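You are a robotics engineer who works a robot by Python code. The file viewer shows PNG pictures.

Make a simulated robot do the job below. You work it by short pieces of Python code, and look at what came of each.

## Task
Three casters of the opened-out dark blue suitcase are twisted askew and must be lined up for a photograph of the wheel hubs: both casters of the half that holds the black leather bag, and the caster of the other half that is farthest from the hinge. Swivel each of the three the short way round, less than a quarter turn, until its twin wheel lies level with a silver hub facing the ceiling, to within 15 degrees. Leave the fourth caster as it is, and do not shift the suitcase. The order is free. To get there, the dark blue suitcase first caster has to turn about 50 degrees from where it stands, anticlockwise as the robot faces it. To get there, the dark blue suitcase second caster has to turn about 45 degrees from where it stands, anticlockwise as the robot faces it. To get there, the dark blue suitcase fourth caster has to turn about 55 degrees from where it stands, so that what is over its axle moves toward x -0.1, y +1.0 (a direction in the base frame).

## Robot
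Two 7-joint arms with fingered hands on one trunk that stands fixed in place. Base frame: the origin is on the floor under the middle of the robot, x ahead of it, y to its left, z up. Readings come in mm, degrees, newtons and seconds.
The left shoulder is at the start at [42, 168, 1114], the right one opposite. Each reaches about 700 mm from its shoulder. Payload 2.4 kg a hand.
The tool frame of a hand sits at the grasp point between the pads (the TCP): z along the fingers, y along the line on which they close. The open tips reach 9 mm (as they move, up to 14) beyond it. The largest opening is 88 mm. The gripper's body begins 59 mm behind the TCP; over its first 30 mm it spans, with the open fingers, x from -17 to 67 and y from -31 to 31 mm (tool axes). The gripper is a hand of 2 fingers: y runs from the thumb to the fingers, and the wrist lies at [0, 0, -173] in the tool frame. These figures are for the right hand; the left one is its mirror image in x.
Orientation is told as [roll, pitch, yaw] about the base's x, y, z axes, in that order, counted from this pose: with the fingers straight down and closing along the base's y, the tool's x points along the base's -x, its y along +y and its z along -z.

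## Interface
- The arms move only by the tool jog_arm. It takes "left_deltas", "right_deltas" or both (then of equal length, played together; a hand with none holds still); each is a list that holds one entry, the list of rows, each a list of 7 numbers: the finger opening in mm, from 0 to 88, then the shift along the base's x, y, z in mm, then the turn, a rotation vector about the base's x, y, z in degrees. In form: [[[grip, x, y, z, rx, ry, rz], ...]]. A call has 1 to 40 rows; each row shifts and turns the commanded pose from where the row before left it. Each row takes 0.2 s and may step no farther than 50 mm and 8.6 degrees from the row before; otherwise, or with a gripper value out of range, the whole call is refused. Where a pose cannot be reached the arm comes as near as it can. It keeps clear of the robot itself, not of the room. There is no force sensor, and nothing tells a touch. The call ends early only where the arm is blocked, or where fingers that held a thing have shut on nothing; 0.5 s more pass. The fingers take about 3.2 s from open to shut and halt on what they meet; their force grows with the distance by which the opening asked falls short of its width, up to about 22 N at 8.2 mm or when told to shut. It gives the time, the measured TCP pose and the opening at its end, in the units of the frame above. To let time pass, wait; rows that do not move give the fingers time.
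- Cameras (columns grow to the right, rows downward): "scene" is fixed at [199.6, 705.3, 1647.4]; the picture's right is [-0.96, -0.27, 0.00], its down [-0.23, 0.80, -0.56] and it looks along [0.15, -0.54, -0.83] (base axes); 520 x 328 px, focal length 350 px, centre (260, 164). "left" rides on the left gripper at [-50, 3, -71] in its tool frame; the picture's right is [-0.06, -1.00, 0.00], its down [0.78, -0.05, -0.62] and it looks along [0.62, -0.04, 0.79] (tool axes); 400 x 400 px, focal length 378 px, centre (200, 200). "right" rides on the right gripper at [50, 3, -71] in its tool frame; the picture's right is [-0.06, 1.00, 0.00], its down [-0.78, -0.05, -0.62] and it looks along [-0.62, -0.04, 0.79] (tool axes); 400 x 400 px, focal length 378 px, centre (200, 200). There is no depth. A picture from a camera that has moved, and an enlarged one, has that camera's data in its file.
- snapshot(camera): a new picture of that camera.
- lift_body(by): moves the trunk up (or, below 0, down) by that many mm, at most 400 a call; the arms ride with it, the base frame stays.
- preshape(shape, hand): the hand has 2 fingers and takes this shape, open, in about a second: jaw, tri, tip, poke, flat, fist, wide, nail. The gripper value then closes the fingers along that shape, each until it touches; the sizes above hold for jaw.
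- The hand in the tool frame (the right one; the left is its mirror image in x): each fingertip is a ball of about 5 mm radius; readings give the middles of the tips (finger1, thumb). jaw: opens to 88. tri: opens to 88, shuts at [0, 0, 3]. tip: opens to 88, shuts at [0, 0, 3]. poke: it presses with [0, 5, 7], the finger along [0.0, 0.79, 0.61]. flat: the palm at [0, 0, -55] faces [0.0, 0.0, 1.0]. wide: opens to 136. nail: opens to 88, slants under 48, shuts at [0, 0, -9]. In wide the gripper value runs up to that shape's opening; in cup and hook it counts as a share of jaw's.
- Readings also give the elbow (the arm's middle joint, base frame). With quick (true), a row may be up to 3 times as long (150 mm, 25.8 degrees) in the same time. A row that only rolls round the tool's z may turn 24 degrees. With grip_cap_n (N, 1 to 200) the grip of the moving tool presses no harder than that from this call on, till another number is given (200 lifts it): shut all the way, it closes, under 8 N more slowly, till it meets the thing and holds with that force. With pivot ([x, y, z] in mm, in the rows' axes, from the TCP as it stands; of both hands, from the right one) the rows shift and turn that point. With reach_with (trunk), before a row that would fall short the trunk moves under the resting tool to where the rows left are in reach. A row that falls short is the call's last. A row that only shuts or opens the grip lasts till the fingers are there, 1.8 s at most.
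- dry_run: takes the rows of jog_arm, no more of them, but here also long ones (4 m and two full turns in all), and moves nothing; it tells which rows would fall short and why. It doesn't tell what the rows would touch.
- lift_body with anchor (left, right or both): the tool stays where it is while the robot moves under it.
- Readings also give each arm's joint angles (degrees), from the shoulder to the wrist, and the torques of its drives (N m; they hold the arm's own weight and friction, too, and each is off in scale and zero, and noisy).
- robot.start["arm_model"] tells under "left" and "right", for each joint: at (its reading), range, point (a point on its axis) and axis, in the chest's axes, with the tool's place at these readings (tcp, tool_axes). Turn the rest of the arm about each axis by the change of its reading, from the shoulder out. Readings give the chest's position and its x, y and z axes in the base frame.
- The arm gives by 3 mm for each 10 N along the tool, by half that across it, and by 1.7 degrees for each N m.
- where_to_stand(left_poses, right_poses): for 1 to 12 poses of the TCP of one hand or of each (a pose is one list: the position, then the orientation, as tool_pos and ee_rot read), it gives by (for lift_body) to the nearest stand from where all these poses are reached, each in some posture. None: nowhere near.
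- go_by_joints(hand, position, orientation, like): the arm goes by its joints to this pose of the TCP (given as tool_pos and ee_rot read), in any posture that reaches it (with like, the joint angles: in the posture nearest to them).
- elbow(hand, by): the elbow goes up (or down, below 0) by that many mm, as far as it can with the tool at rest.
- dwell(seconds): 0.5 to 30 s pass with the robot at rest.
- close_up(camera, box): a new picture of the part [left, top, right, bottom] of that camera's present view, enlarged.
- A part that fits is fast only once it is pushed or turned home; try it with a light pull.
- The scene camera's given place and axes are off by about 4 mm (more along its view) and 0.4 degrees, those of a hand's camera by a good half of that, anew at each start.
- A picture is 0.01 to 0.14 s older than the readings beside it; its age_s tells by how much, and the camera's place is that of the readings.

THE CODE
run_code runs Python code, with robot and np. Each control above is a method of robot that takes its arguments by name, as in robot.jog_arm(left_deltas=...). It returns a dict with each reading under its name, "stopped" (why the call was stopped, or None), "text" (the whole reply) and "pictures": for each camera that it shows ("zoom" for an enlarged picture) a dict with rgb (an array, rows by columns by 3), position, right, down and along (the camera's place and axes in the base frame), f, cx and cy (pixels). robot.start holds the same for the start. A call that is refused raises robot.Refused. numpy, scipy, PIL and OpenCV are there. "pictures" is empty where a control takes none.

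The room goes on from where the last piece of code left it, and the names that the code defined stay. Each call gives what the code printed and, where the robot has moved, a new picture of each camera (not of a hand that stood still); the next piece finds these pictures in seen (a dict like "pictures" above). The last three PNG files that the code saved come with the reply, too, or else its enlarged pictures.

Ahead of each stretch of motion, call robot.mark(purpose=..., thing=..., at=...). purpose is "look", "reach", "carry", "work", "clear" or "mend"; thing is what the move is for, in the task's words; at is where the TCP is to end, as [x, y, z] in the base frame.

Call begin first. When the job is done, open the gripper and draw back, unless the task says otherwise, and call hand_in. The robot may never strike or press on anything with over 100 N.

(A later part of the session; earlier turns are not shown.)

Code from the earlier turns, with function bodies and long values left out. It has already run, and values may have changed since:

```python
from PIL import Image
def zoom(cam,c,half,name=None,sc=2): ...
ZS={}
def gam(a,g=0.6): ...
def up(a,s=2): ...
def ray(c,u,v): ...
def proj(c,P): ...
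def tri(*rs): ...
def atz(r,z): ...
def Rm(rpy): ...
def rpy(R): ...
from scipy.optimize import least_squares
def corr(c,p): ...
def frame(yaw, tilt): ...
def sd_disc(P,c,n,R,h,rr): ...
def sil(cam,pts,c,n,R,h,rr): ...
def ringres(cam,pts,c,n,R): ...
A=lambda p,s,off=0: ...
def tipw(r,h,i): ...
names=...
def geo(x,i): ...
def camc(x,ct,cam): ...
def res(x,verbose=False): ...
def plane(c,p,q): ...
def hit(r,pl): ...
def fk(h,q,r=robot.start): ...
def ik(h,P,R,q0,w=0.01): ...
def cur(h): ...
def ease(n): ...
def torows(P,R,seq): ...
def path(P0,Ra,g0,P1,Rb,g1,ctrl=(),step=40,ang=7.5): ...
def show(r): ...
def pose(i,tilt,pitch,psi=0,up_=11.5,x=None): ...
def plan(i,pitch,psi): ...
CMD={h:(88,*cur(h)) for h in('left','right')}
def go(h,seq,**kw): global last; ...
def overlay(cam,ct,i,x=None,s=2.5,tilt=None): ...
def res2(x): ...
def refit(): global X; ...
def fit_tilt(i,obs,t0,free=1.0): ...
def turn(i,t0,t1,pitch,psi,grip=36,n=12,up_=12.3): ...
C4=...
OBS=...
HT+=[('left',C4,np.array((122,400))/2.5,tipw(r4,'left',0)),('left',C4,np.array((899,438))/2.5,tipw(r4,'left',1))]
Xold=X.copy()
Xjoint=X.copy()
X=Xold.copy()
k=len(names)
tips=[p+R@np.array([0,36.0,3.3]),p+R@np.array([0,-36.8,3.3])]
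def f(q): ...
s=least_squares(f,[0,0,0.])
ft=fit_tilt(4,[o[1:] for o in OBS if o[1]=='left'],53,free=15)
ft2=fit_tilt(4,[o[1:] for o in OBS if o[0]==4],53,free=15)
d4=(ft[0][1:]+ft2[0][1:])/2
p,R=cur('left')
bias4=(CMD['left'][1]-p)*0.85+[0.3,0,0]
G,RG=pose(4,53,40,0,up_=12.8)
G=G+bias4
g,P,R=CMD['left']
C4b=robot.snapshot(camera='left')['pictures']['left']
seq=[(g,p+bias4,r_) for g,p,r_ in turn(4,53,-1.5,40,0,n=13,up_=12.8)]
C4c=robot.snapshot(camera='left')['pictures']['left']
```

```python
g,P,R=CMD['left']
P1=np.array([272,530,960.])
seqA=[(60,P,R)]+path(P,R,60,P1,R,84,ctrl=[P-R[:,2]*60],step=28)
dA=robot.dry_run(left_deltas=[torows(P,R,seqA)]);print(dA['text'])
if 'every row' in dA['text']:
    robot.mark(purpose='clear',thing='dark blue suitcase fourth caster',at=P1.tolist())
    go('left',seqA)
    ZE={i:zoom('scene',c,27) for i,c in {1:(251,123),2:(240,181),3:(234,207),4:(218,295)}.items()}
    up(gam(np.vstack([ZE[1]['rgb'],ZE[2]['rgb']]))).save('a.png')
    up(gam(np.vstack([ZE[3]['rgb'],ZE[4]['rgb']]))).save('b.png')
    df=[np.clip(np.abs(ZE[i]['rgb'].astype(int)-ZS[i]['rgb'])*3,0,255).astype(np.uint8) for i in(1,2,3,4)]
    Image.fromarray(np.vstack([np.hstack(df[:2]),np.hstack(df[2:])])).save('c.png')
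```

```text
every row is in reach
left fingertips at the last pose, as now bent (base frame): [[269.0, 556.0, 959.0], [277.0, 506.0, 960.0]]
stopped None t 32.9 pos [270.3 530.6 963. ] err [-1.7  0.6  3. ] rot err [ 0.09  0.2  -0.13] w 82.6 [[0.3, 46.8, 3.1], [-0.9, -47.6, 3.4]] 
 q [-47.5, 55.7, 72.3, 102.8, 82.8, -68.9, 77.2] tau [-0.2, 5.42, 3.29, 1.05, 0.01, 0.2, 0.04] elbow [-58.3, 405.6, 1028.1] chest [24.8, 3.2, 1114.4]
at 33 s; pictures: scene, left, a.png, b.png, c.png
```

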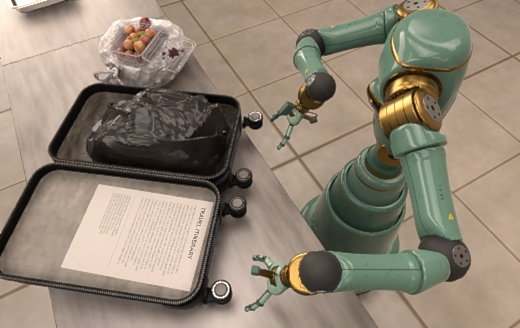

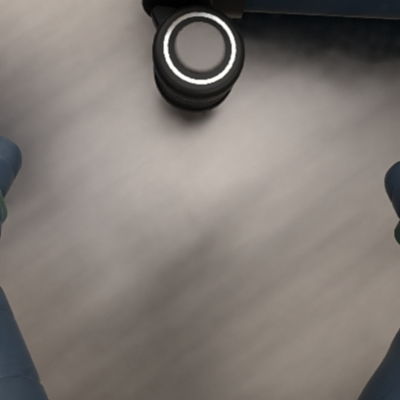

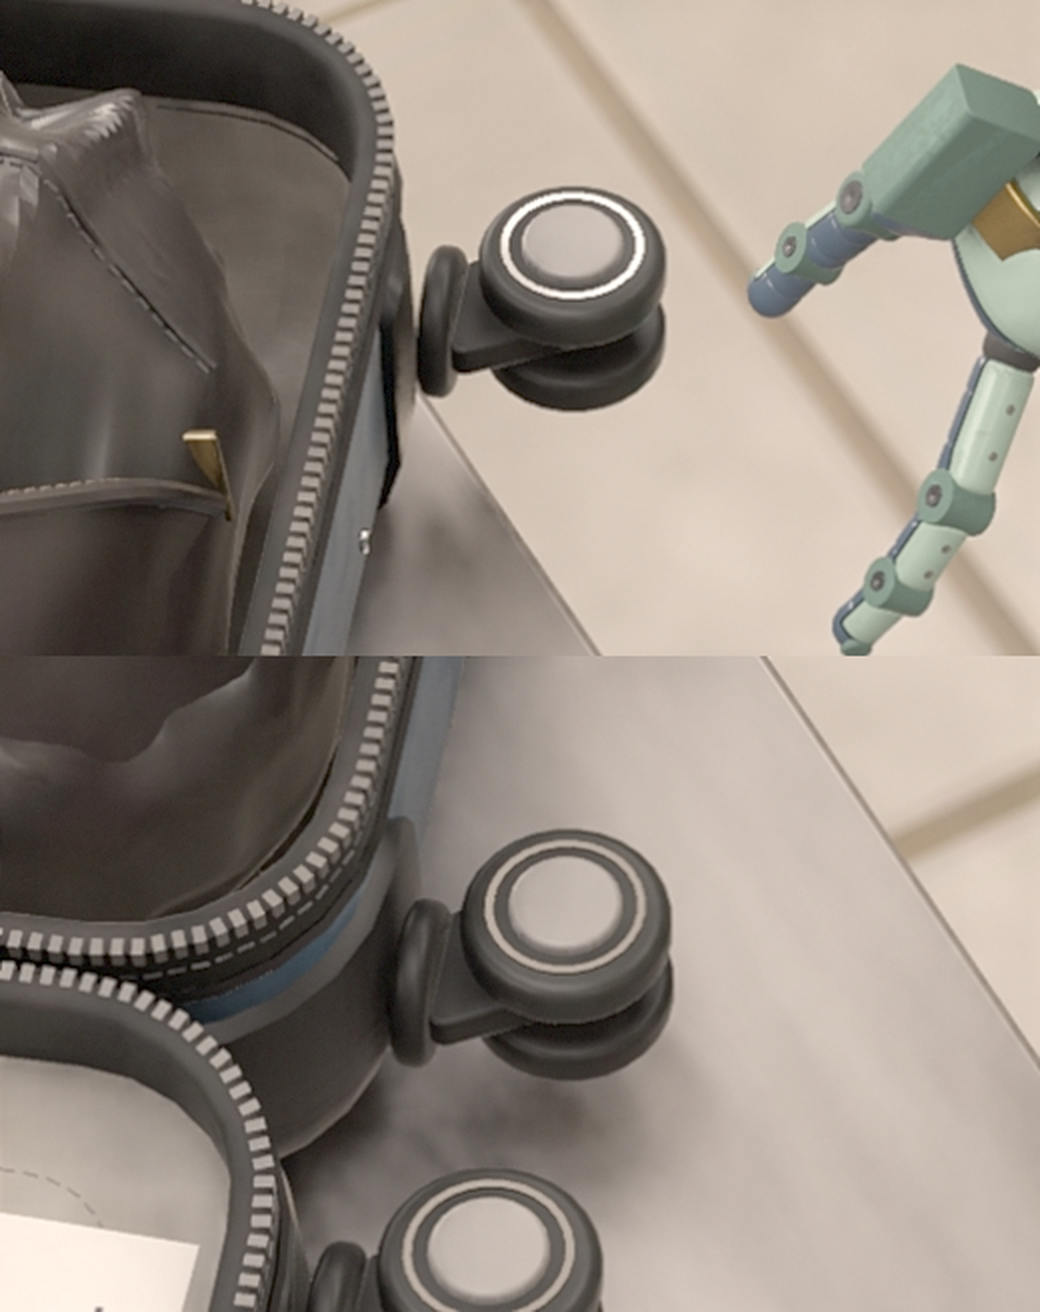

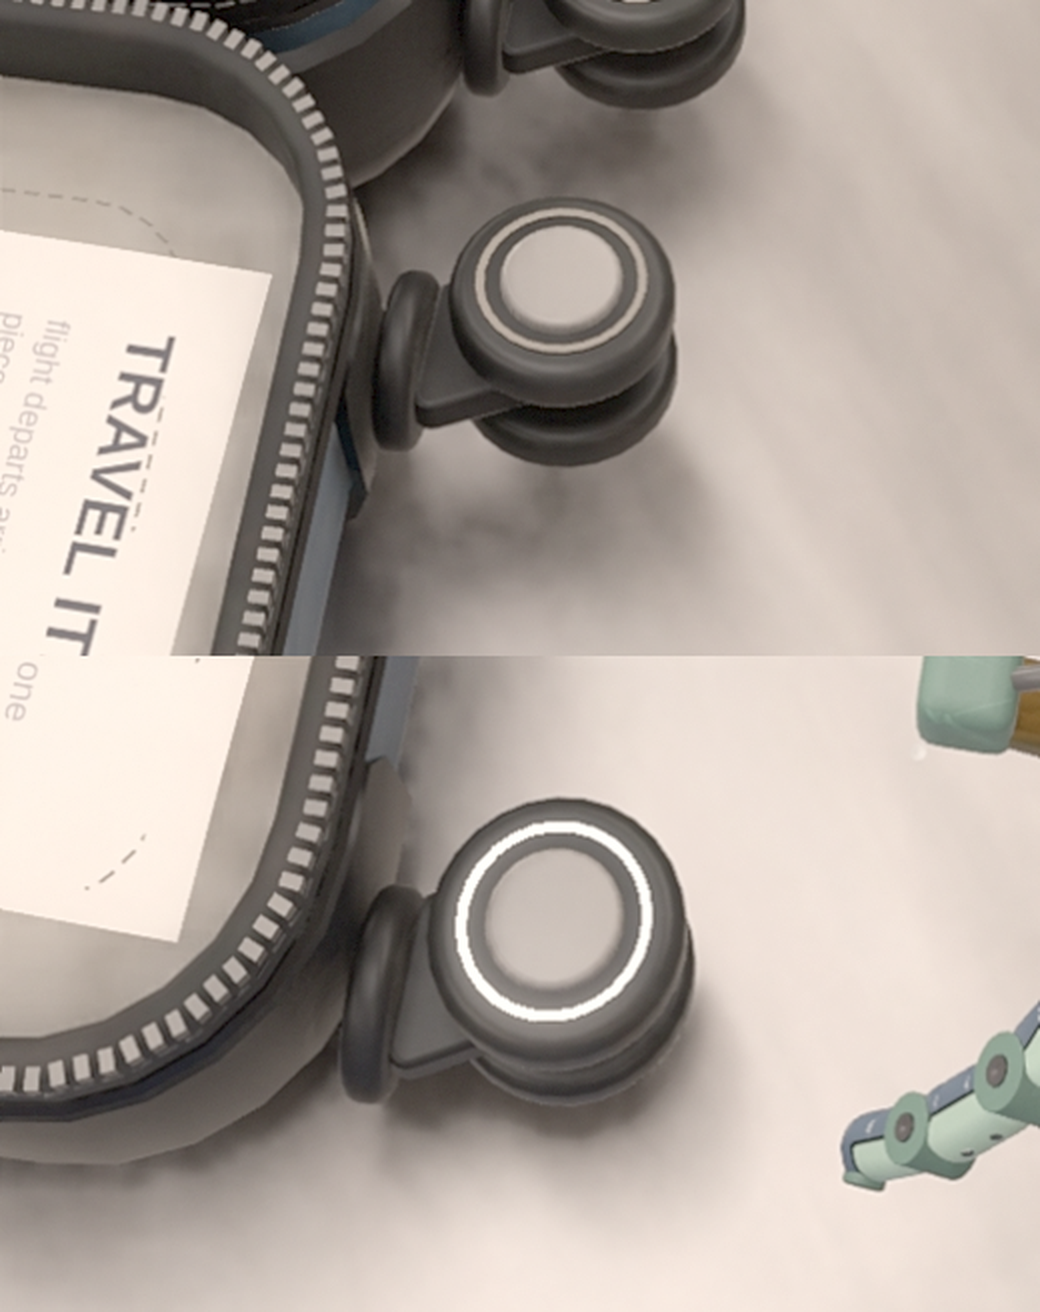

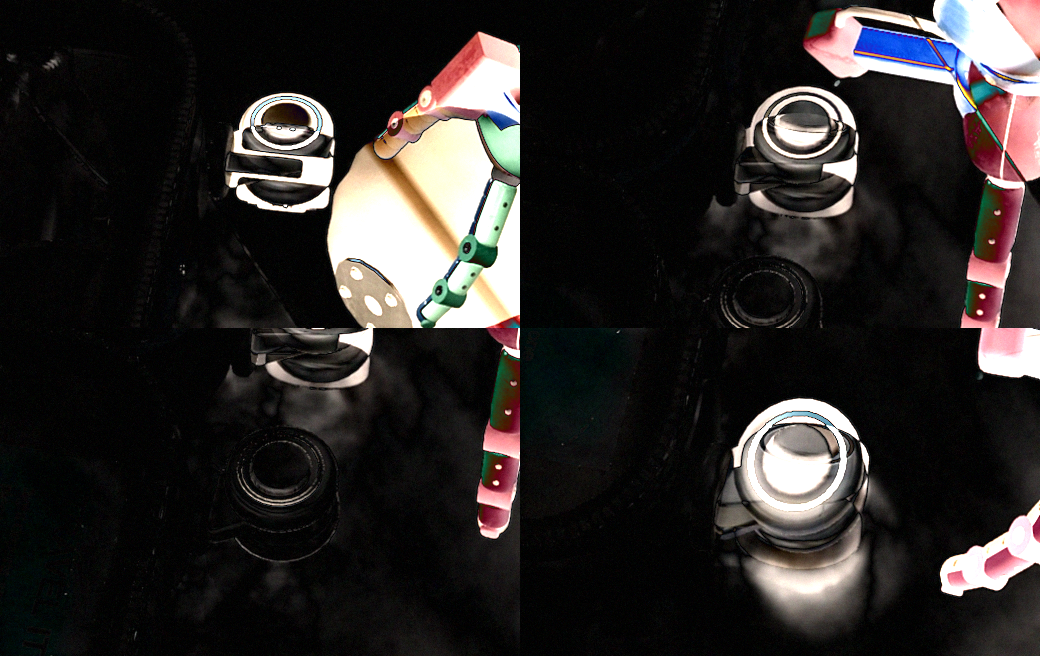

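```python
F={1:[('ring',[(573,194),(503,243),(570,296),(641,246),(522,282),(622,280),(525,207),(622,210)],0),('lo',[(497,375),(530,400),(580,410),(630,396),(658,365),(665,330)],0),('base',[(447,246),(428,265),(419,330),(422,380),(438,396)],0)],
2:[('ring',[(567,843),(487,905),(562,969),(642,908),(510,950),(620,950),(510,862),(620,862)],656),('lo',[(495,1045),(530,1070),(578,1080),(630,1065),(662,1035),(674,995)],656),('base',[(432,899),(408,915),(393,970),(392,1030),(412,1066)],656)],
3:[('ring',[(563,212),(505,232),(479,282),(500,329),(557,350),(615,332),(642,280),(620,232)],0),('lo',[(485,430),(520,456),(570,465),(630,446),(665,410),(678,365)],0),('base',[(415,270),(390,295),(376,360),(378,425),(398,450)],0)],
4:[('ring',[(558,827),(462,920),(548,1016),(647,920),(490,855),(622,855),(486,988),(618,988)],656),('lo',[(485,1075),(520,1097),(565,1105),(630,1085),(675,1040),(695,970)],656),('base',[(403,885),(375,905),(352,970),(341,1050),(348,1090),(368,1103)],656)]}
for i in F: print(i,fit_tilt(i,[('scene',ZE[i],k_,A(p_,2,o_)) for k_,p_,o_ in F[i]],0,free=3))
```

```text
1 (array([ 0.35, -0.42, -0.52,  0.24]), np.float64(0.24601934217332666))
2 (array([ 1.83, -0.17,  0.33,  2.04]), np.float64(0.36147969261685925))
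3 (array([5.33, 1.2 , 2.04, 4.28]), np.float64(0.2704189379561353))
4 (array([2.75, 1.09, 0.04, 0.46]), np.float64(0.1543388701268542))
at 33 s; pictures: none, as the robot has not moved
```

Request:
hand_in()

```text
Handed in.
```

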